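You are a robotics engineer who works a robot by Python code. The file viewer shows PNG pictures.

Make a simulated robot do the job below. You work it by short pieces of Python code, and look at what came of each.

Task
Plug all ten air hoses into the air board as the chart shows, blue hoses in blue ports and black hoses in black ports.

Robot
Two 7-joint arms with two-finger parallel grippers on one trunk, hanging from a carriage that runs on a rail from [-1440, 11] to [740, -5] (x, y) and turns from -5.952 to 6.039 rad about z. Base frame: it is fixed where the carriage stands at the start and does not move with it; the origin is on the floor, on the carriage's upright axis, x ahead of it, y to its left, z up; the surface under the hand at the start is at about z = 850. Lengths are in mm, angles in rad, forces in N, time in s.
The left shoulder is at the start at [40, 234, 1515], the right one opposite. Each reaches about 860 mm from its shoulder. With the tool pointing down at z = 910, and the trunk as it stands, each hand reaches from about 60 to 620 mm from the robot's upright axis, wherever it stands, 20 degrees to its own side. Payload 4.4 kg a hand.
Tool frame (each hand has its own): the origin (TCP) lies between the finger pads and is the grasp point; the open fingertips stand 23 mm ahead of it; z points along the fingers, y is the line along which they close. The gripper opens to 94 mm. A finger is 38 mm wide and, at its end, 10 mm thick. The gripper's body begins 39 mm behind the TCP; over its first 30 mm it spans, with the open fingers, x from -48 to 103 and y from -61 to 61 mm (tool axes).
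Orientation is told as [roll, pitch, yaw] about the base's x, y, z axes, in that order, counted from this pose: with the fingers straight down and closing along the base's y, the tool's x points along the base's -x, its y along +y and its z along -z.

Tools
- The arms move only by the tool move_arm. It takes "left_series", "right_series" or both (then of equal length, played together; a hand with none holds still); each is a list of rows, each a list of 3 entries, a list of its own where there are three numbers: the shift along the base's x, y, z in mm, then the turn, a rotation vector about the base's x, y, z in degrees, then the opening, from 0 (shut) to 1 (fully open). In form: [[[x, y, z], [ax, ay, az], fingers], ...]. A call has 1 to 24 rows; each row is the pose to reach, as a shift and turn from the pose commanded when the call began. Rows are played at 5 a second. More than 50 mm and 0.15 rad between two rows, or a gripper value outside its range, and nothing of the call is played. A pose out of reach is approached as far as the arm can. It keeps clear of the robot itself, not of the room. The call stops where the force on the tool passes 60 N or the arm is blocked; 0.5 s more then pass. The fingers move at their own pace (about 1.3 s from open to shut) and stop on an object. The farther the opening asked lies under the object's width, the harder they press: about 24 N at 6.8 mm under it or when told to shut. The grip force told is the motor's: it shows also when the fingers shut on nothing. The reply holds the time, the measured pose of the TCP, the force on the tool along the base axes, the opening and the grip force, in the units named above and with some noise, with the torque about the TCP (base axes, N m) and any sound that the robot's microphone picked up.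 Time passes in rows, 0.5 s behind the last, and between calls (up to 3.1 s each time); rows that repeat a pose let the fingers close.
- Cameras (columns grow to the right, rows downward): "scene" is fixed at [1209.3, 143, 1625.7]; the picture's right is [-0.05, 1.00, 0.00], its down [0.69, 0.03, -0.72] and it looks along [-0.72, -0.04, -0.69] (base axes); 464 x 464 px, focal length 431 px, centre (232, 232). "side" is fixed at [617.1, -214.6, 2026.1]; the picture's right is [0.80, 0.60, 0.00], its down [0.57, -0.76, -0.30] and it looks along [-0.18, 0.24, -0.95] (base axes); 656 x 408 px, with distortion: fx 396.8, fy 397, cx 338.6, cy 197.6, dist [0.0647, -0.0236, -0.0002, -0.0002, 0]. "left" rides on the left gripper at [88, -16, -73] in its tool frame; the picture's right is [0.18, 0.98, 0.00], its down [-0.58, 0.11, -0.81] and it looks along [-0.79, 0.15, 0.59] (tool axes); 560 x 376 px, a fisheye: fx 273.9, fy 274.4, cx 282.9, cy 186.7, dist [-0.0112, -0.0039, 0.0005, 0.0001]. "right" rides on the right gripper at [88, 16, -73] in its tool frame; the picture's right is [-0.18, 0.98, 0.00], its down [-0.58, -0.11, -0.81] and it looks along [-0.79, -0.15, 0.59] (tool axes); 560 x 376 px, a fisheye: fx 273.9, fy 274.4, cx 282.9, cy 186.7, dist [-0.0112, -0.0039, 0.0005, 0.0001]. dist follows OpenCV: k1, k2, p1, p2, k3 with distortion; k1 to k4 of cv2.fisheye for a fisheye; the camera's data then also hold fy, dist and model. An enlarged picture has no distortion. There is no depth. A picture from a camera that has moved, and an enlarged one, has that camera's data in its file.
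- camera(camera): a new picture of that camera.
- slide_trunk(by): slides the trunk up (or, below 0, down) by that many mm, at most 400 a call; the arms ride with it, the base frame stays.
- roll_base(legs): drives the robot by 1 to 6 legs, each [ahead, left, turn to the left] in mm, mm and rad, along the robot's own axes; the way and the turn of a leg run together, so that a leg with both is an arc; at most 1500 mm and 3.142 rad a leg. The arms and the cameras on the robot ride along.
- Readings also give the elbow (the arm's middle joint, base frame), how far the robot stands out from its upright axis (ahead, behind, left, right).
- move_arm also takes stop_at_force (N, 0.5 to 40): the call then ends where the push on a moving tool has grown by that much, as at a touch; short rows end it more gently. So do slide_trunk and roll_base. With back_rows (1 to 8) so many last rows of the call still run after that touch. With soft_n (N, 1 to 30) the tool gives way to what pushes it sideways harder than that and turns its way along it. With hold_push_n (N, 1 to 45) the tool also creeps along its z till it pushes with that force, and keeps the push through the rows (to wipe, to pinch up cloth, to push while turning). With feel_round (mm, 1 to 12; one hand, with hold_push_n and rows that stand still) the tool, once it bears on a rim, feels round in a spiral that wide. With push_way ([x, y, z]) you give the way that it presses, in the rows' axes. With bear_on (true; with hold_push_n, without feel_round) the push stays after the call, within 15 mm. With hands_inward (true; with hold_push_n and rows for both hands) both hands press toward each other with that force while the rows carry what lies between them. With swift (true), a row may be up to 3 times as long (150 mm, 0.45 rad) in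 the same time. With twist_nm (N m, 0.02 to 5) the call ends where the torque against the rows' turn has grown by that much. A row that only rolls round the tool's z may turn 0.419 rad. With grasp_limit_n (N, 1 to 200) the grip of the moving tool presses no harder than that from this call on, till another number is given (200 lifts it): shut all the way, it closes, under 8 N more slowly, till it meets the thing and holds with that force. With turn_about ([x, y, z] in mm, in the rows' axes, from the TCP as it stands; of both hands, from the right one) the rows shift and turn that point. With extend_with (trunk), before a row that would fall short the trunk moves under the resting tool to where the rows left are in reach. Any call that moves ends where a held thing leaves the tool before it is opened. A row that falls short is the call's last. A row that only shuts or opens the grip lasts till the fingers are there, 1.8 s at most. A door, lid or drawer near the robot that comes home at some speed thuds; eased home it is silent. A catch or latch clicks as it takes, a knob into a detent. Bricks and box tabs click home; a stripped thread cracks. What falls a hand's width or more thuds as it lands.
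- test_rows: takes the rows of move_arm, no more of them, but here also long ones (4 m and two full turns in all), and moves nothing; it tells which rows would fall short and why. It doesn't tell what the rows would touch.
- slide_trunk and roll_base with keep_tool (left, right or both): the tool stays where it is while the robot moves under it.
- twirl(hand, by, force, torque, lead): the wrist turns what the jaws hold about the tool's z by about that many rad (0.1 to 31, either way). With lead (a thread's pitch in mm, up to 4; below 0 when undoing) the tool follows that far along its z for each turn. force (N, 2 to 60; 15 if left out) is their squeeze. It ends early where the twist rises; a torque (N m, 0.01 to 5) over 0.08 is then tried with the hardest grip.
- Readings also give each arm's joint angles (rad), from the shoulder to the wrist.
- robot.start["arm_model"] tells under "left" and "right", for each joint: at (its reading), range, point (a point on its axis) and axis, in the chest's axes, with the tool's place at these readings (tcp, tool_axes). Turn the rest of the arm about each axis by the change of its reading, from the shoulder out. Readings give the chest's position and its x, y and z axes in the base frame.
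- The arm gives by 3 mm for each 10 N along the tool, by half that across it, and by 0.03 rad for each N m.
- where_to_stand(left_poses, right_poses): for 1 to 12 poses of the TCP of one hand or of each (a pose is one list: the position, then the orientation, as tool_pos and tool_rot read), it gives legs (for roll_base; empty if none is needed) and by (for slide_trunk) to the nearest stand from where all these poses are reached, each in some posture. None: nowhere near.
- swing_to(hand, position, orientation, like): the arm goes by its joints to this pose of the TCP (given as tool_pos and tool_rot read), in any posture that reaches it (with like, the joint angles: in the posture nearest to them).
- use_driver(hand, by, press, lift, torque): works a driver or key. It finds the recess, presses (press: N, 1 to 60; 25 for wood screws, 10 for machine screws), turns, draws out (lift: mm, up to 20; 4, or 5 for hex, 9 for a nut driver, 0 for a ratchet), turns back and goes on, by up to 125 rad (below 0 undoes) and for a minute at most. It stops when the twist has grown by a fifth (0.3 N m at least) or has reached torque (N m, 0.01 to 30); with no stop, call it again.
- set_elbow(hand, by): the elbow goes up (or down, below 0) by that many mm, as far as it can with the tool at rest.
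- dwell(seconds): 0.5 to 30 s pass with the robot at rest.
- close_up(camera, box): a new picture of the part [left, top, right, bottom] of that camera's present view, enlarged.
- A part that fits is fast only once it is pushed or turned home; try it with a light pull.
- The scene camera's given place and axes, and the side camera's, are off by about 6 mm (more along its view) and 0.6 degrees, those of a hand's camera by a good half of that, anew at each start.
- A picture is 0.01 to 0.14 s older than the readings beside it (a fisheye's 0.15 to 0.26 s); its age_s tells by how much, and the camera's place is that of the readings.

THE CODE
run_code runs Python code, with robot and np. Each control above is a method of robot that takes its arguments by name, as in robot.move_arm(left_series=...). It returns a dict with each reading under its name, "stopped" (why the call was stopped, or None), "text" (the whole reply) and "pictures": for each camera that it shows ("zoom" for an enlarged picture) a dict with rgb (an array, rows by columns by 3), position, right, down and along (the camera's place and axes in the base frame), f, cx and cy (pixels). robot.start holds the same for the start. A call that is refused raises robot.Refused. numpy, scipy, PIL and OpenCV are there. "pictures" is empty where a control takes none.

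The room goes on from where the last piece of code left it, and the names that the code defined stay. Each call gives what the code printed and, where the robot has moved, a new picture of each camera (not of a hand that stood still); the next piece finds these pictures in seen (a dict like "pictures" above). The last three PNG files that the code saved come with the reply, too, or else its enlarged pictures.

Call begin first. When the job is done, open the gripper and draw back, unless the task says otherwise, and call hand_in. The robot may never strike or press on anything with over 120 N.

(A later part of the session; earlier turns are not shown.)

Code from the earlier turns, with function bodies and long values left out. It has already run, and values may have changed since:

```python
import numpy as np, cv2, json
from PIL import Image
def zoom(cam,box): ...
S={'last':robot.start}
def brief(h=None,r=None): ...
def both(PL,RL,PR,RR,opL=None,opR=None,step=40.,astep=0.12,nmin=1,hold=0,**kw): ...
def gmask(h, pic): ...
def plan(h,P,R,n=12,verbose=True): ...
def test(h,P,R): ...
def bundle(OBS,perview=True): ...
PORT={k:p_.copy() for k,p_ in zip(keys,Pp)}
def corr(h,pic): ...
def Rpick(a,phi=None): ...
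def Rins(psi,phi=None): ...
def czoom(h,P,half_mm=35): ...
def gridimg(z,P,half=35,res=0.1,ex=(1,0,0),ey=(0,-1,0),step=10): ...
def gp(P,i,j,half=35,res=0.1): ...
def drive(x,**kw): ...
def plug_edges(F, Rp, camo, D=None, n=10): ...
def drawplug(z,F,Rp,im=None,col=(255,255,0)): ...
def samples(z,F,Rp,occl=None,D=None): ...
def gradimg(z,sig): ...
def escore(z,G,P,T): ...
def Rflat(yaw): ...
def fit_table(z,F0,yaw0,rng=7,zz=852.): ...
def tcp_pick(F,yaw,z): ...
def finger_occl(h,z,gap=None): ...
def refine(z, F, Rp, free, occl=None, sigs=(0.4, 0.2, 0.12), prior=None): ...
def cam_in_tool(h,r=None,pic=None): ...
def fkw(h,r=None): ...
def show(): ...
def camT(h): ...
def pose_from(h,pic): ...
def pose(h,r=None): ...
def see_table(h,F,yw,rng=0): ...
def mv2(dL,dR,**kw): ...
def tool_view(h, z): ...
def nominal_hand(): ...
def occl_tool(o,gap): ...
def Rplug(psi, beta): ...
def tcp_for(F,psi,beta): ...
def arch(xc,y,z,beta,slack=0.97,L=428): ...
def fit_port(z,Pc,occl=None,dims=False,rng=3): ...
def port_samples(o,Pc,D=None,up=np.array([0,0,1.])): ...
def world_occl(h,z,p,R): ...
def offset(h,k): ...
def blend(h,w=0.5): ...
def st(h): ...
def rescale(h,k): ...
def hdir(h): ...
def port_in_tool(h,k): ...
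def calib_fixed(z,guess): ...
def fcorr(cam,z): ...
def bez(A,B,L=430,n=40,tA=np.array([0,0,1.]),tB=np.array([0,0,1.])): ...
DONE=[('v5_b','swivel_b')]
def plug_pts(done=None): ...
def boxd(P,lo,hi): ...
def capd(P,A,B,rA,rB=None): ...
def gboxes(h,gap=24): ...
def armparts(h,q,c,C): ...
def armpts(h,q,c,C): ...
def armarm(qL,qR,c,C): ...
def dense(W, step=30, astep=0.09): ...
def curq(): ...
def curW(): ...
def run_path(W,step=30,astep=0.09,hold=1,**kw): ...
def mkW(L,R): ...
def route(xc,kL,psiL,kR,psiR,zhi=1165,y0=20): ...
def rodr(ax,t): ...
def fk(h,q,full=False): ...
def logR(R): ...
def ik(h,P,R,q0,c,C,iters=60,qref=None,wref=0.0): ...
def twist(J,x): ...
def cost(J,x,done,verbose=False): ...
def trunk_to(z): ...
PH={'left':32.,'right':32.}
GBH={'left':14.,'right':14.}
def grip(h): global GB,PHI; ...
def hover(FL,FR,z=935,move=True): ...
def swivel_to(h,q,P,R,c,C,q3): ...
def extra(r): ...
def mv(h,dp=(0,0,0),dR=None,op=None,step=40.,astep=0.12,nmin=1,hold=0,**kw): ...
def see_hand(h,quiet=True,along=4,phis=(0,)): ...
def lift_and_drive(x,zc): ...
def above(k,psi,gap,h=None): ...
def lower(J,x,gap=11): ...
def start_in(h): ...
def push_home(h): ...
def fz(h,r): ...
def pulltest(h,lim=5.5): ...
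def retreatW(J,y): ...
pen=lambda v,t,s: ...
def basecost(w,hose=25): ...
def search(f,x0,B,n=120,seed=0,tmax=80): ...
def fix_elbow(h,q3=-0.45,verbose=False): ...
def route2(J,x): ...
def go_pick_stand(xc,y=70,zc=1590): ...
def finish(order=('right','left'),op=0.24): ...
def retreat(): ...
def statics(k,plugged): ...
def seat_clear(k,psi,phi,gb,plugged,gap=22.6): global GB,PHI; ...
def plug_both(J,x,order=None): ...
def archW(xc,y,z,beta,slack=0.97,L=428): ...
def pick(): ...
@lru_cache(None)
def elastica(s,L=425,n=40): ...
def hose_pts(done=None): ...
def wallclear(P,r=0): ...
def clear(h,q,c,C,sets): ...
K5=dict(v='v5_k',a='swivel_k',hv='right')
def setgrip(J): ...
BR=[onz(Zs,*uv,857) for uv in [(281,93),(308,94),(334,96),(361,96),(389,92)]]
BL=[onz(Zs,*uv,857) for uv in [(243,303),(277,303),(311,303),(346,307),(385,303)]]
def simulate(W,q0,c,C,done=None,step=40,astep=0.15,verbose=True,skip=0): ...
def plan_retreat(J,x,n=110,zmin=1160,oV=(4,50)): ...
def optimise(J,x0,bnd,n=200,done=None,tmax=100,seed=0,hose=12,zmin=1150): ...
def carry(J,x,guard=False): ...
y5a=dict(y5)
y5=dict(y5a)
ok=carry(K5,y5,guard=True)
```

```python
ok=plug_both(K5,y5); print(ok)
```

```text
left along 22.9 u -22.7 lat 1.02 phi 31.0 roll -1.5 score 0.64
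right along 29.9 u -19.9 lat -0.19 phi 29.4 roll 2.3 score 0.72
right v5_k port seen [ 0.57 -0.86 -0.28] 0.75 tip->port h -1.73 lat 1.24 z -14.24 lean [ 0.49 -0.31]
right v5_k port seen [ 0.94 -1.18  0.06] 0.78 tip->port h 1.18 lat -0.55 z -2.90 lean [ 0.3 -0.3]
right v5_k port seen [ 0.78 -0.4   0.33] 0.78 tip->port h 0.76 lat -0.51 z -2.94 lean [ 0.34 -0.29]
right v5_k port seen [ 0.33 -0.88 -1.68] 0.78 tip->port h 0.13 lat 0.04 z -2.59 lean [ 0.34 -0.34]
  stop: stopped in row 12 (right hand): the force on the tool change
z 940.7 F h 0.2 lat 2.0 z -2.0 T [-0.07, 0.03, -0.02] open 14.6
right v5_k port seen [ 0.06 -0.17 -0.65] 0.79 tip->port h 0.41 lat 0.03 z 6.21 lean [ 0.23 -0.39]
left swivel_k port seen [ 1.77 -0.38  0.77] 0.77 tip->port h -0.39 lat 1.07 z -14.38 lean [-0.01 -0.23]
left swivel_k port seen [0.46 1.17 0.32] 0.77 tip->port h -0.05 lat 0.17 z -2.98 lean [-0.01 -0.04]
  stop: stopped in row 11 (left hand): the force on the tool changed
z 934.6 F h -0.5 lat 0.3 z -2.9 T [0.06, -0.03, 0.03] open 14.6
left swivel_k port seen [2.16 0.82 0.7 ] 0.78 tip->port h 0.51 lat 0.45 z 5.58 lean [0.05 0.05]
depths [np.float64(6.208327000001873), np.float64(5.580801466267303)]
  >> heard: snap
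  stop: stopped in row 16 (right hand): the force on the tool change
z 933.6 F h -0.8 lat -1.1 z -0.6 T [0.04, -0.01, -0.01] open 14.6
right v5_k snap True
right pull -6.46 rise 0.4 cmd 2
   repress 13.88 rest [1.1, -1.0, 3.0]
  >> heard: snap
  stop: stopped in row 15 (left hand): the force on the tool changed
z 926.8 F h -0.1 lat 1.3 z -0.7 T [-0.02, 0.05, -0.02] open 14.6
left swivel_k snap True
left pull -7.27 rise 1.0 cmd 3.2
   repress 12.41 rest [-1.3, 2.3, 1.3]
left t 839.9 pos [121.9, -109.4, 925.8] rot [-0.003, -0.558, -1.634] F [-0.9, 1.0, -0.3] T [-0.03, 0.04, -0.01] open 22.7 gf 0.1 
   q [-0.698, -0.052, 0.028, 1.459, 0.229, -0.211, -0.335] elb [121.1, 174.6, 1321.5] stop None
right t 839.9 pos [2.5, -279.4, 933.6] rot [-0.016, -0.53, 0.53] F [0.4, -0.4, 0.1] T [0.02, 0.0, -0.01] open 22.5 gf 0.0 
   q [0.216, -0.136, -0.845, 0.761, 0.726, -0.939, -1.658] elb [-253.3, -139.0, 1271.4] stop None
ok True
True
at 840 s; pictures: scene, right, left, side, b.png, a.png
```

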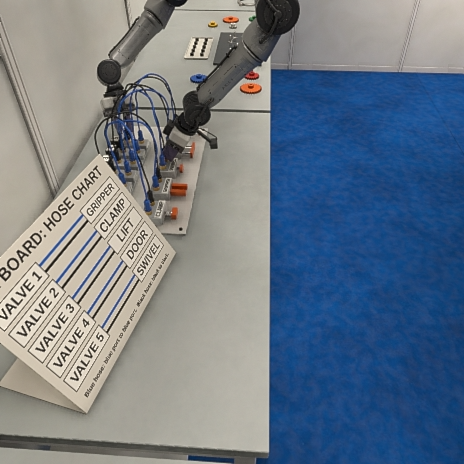

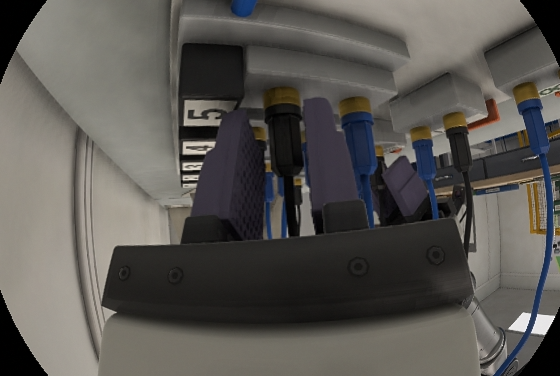

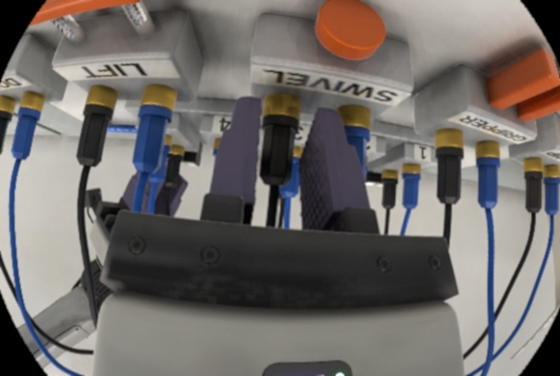

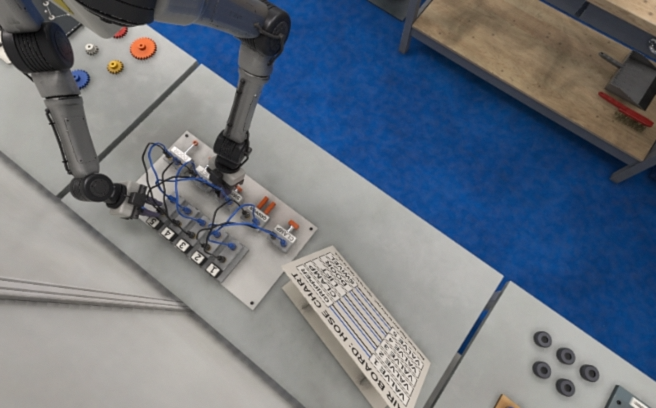

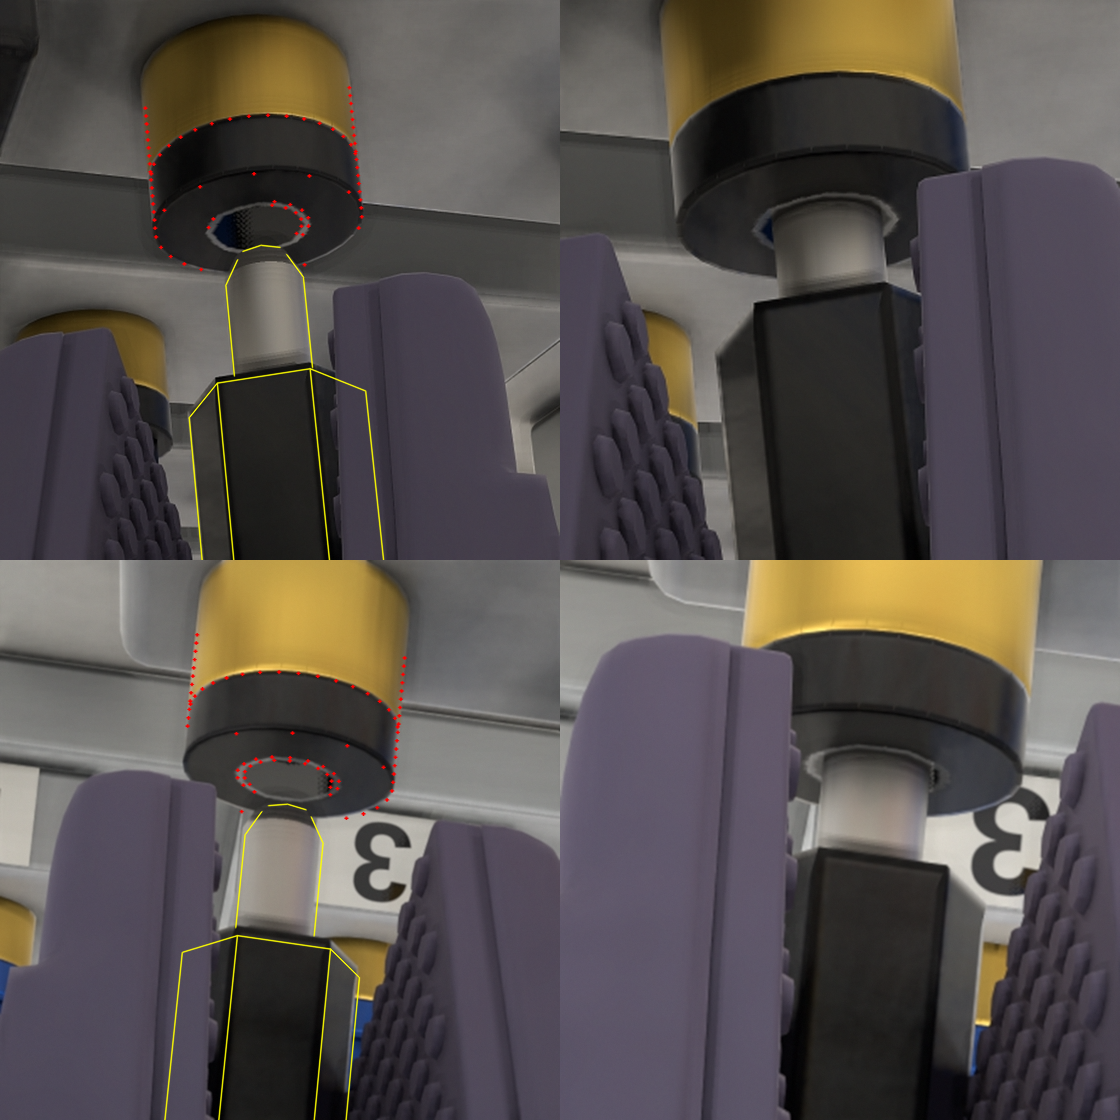

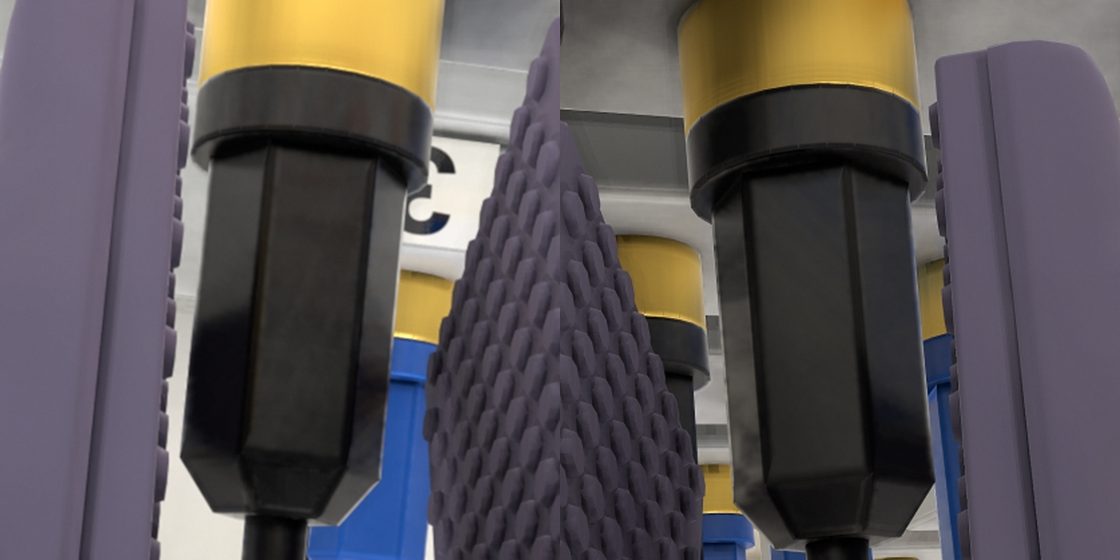

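```python
ims=[czoom('right',PORT[k]+[0,0,6],22)['rgb'] for k in ('v5_b','lift_k')]+[czoom('left',PORT[k]+[0,0,6],22)['rgb'] for k in ('lift_b','gripper_k')]
Image.fromarray(np.vstack([np.hstack(ims[:2]),np.hstack(ims[2:])])).save('a.png')
print(plan_retreat(K5,y5,n=130,oV=(6,30)))
```

```text
{'oV': 20.8, 'oA': 45.0, 'zV': 1160.0, 'zA': 1044.3, 'half': 180.7, 'y1': 9.0, 'mx': 44.9, 'mid': 0.6, 'beta': 90.0} cost 1.5
25 {'ikerr': (-0.47, ('left', 3)), 'joint': (0.06, ('right', 17, 4)), 'q2': (-0.11, ('left', 7)), 'chart': (253.4, ('left', 18, 'cam')), 'wall': (57.51, ('right', 7, 'wrist')), 'self': (42.46, ('right', 10)), 'arms': (156.32, 0), 'hose': (12.25, ('right', 2, 'fing')), 'plug': (70.74, ('right', 2, 'fing'))}
   q [-0.98  0.39 -0.57  2.07 -0.5  -1.28 -0.72] [-0.98  0.39 -0.57  2.07 -0.5  -1.28 -0.72]
   hose [[8, 8, 12, 18, 31, 48, 72, 99, 93, 91, 94, 98, 99, 99, 99, 99, 99, 99, 99, 99, 99, 99, 99, 99, 99], [4, 22, 36, 37, 38, 40, 42, 46, 51, 58, 65, 74, 82, 87, 93, 97, 99, 99, 99, 99, 99, 99, 99, 99, 99]]
True
at 840 s; pictures: a.png
```

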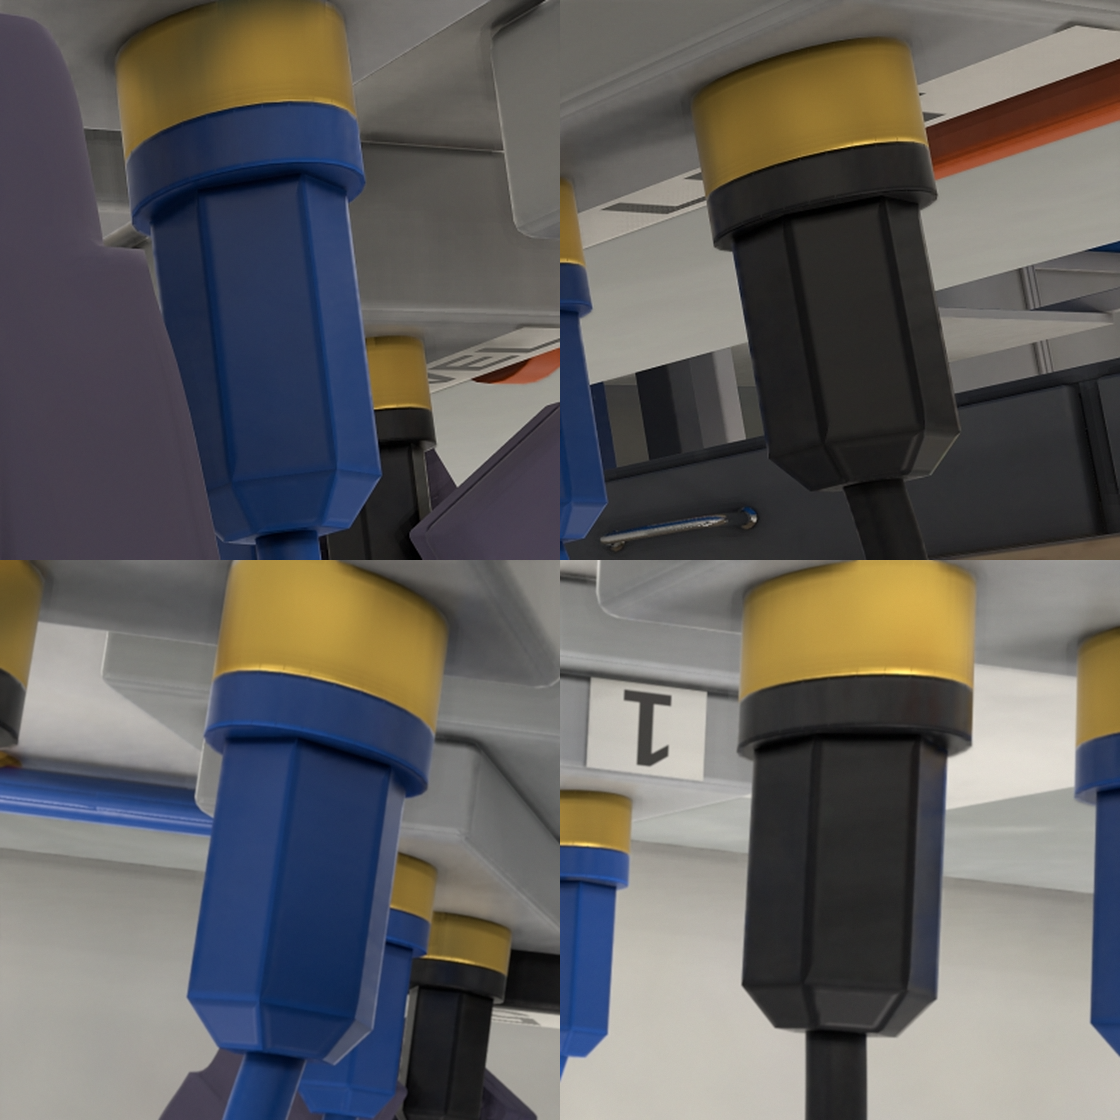

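```python
print(retreat()); print(DONE)
Image.fromarray(zoom('scene',[0,140,200,420])['rgb']).save('c.png')
```

```text
left t 850.8 pos [110.8, 50.2, 1076.2] rot [-0.001, 0.262, 3.137] F [0.0, 1.1, -0.1] T [-0.03, -0.01, 0.01] open 22.7 gf 0.0 
   q [-0.984, 0.393, -0.569, 2.08, -0.506, -1.279, -0.724] elb [269.2, 239.3, 1407.7] stop None
right t 850.8 pos [-303.7, 50.5, 1076.5] rot [0.0, 0.267, 0.001] F [0.1, -0.4, 0.0] T [-0.01, 0.01, -0.01] open 22.5 gf 0.0 
   q [-0.853, 0.548, -0.764, 2.079, -0.45, -1.377, -0.522] elb [-506.6, 194.2, 1395.2] stop None
True
[('v5_b', 'swivel_b'), ('v1_b', 'gripper_b'), ('v2_b', 'clamp_b'), ('v4_b', 'door_b'), ('v3_b', 'lift_b'), ('v1_k', 'gripper_k'), ('v2_k', 'clamp_k'), ('v3_k', 'lift_k'), ('v4_k', 'door_k'), ('v5_k', 'swivel_k')]
at 851 s; pictures: scene, right, left, side, a.png, b.png, c.png
```

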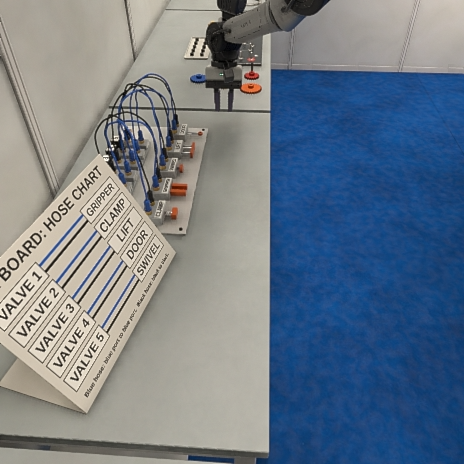

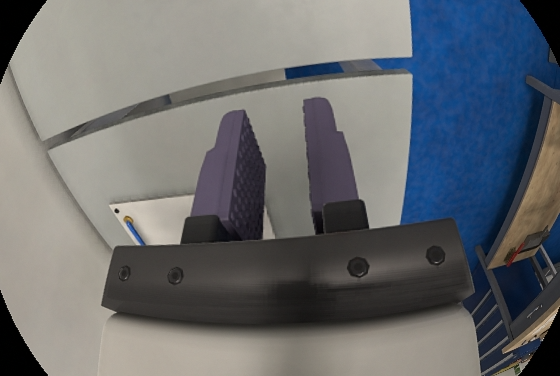

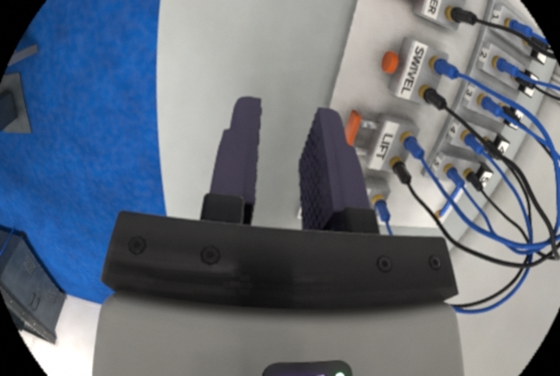

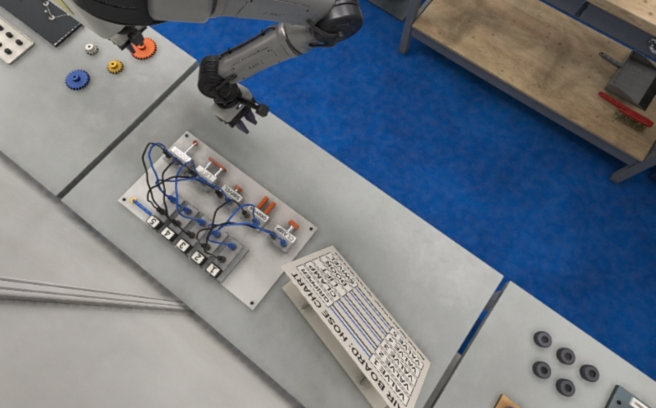

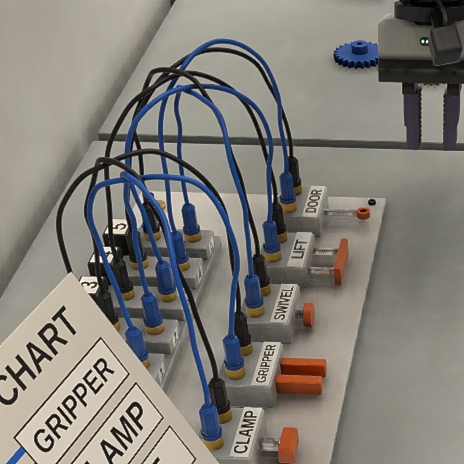

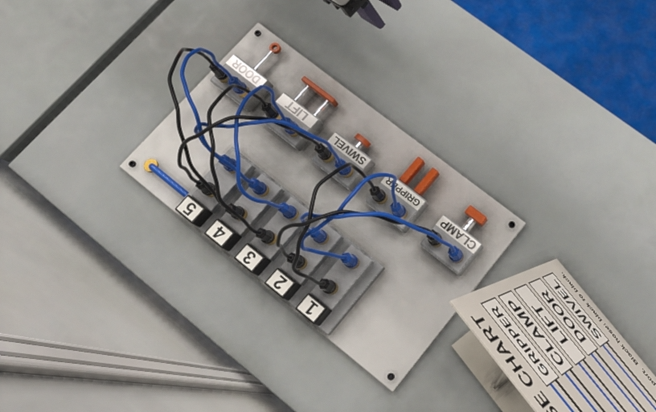

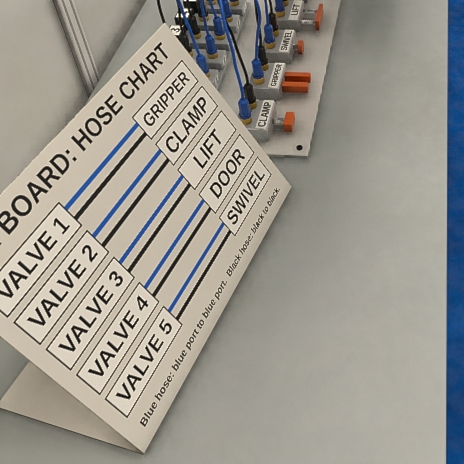

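```python
r=both(None,None,None,None,opL=1,opR=1,hold=8); brief()
r=robot.dwell(seconds=5); print(r['text'][:400])
p0=robot.start['pictures']
now={c:robot.camera(camera=c)['pictures'][c]['rgb'] for c in ('scene','side')}
Image.fromarray(np.hstack([p0['scene']['rgb'],now['scene']])).save('a.png')
Image.fromarray(np.vstack([p0['side']['rgb'],now['side']])).save('b.png')
z1=zoom('scene',[95,120,175,200])['rgb']; z2=zoom('scene',[125,120,225,220])['rgb']; z3=zoom('side',[130,165,260,295])['rgb']; z4=zoom('side',[185,160,315,290])['rgb']
rs=lambda a: np.array(Image.fromarray(a).resize((int(a.shape[1]*560/a.shape[0]),560),Image.LANCZOS))
r1=np.hstack([rs(z1),rs(z2)]); r2=np.hstack([rs(z3),rs(z4)]); w=max(r1.shape[1],r2.shape[1])
pad=lambda a: np.pad(a,((0,0),(0,w-a.shape[1]),(0,0)))
Image.fromarray(np.vstack([pad(r1),pad(r2)])).save('c.png')
```

```text
left t 853.9 pos [111.0, 50.1, 1076.2] rot [-0.001, 0.262, 3.137] F [0.0, 0.1, 0.9] T [-0.01, 0.01, 0.0] open 93.9 gf 0.1 
   q [-0.984, 0.393, -0.569, 2.08, -0.506, -1.279, -0.723] elb [269.3, 238.8, 1411.7] stop None
right t 853.9 pos [-303.6, 50.5, 1076.4] rot [0.0, 0.267, 0.001] F [-0.2, 0.3, -0.2] T [0.01, 0.01, -0.01] open 93.6 gf 0.1 
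   q [-0.853, 0.548, -0.764, 2.079, -0.45, -1.377, -0.522] elb [-506.6, 194.2, 1395.2] stop None
time: 858.9
left_tool_pos: [111.0, 50.1, 1076.2]
left_tool_rot: [-0.001, 0.262, 3.137]
left_ft_force: [-0.4, -0.8, 0.1]
left_mean force: [0.0, 0.04, -0.06]
left_wrist_torque: [0.04, -0.02, 0.0]
left_opening: 93.9
left_finger_force: 0.0
left_joint angles: [-0.984, 0.393, -0.569, 2.08, -0.506, -1.279, -0.724]
left_elbow: [269.3, 238.8, 1411.7]
right_tool_pos: [-303.6, 50.5, 1076.4]
right_tool_rot: [
at 859 s; pictures: scene, right, left, side, a.png, b.png, c.png
```

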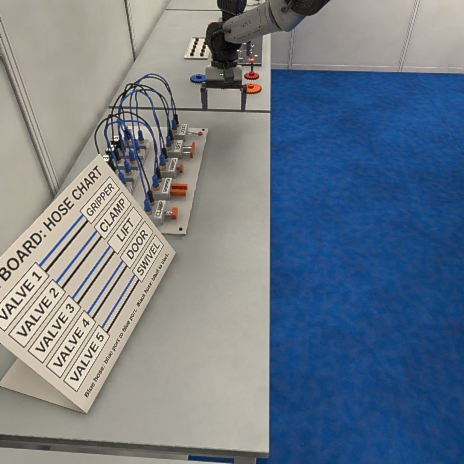

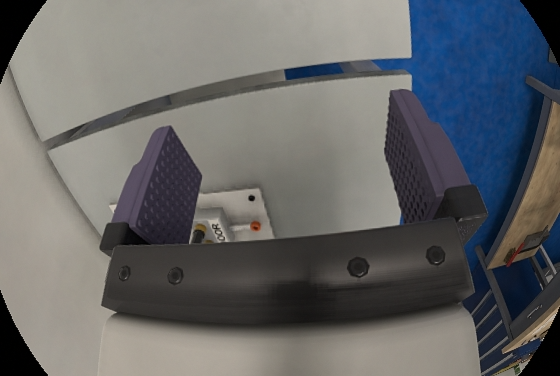

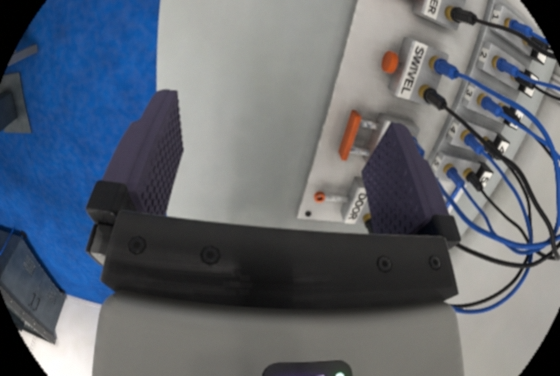

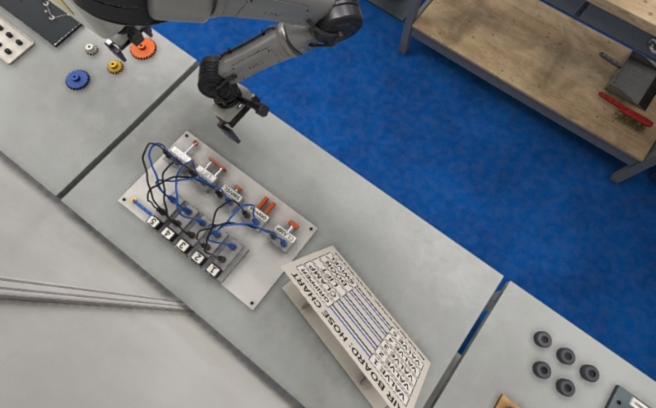

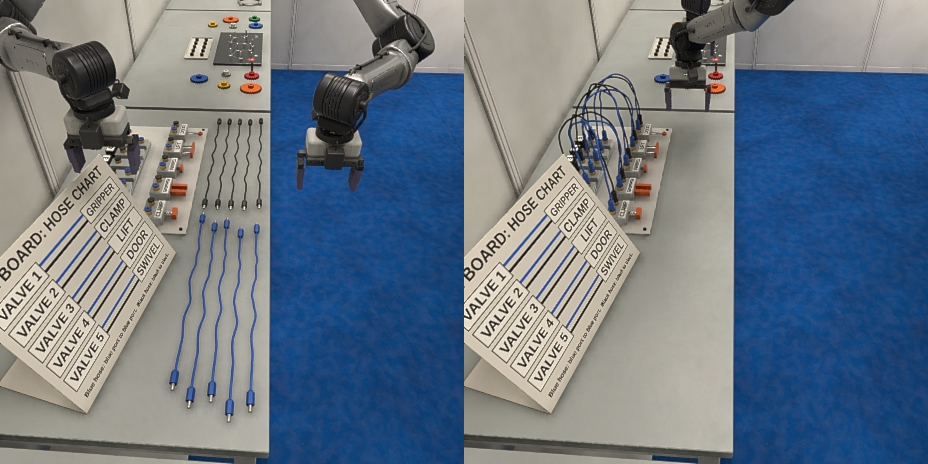

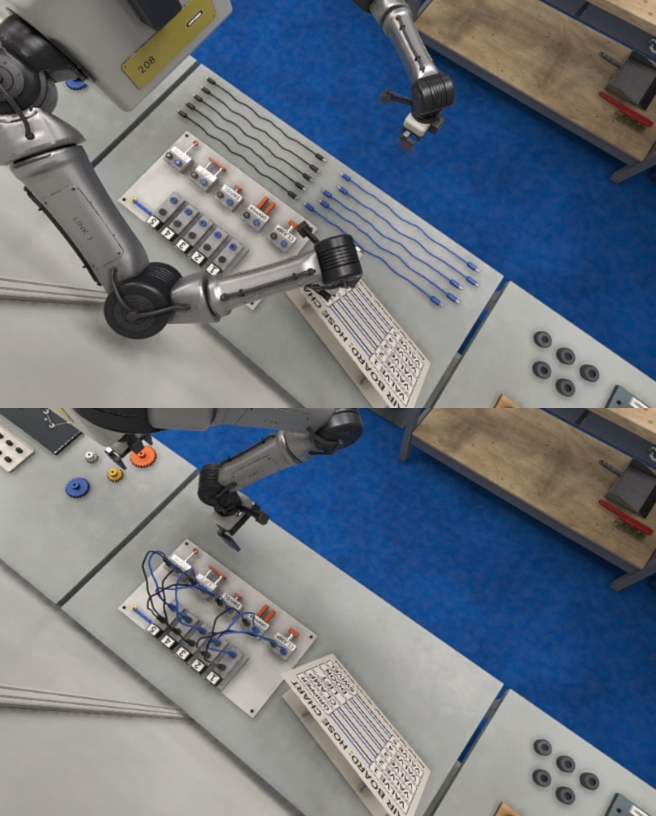

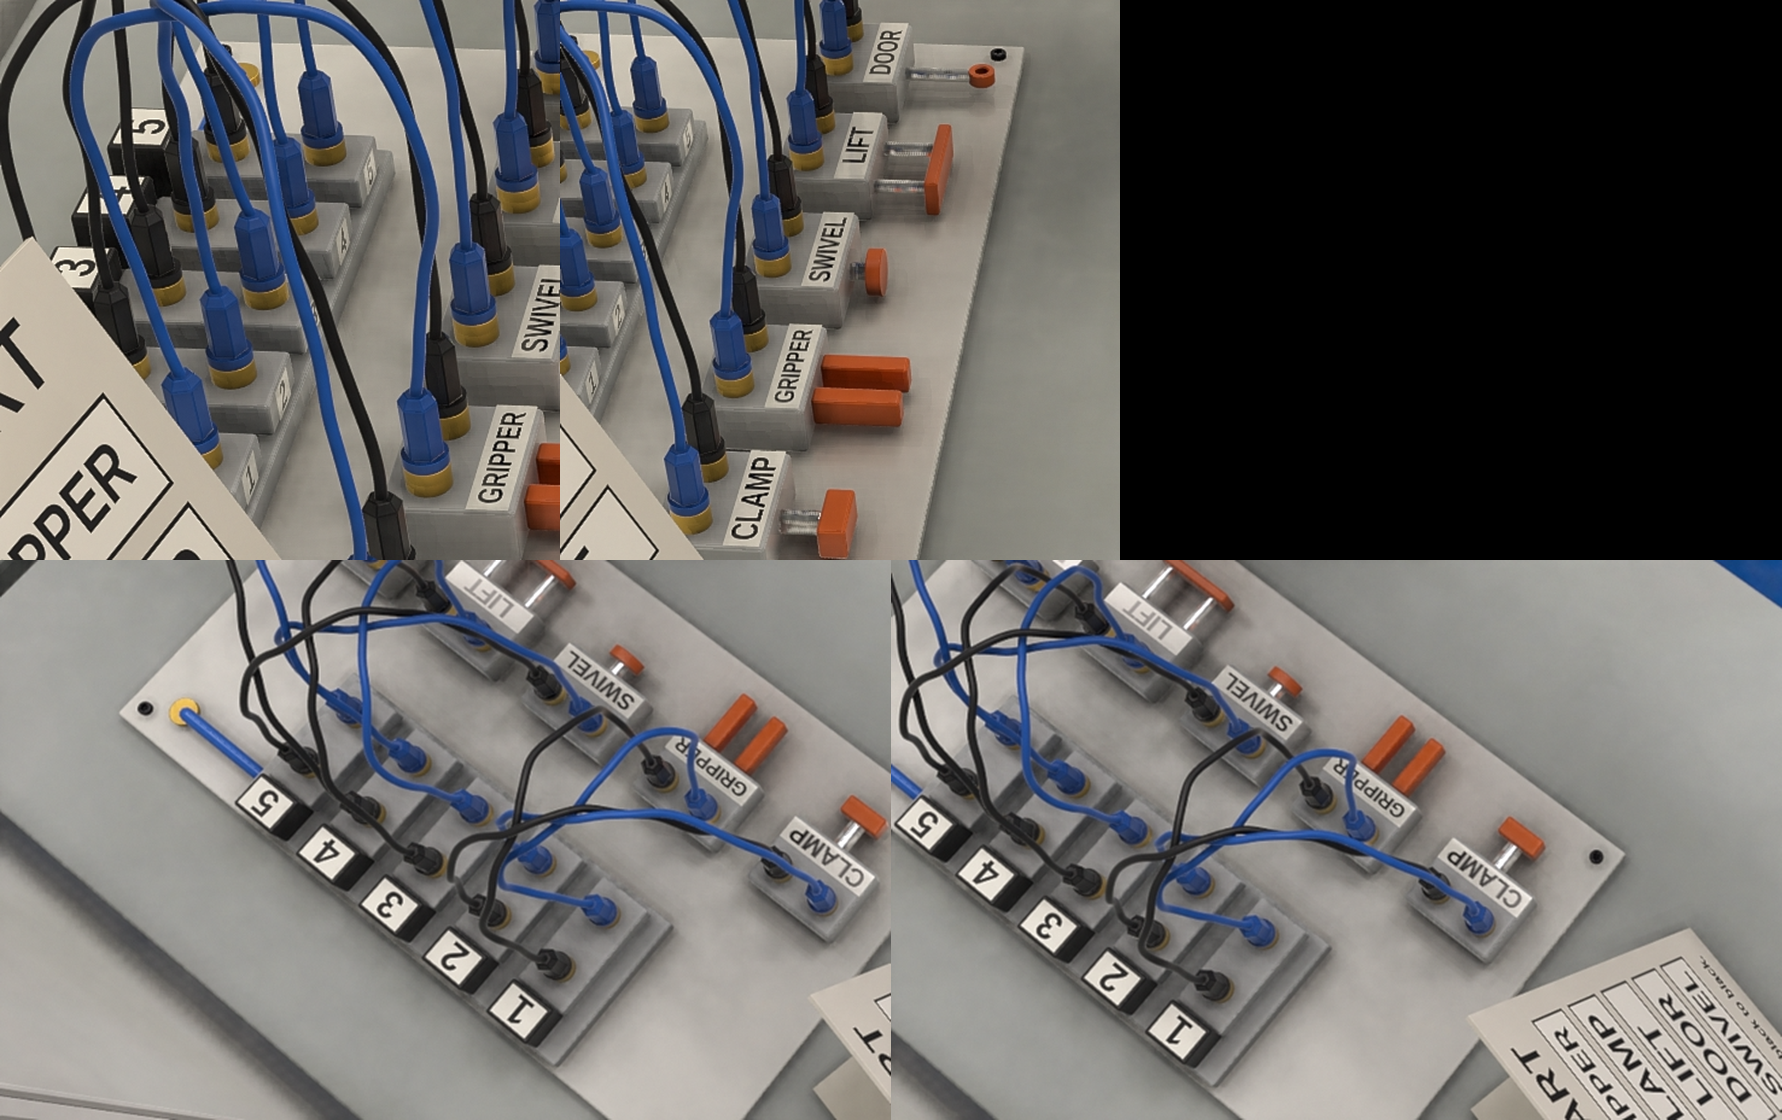

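Request:
hand_in()

```text
Handed in.
```

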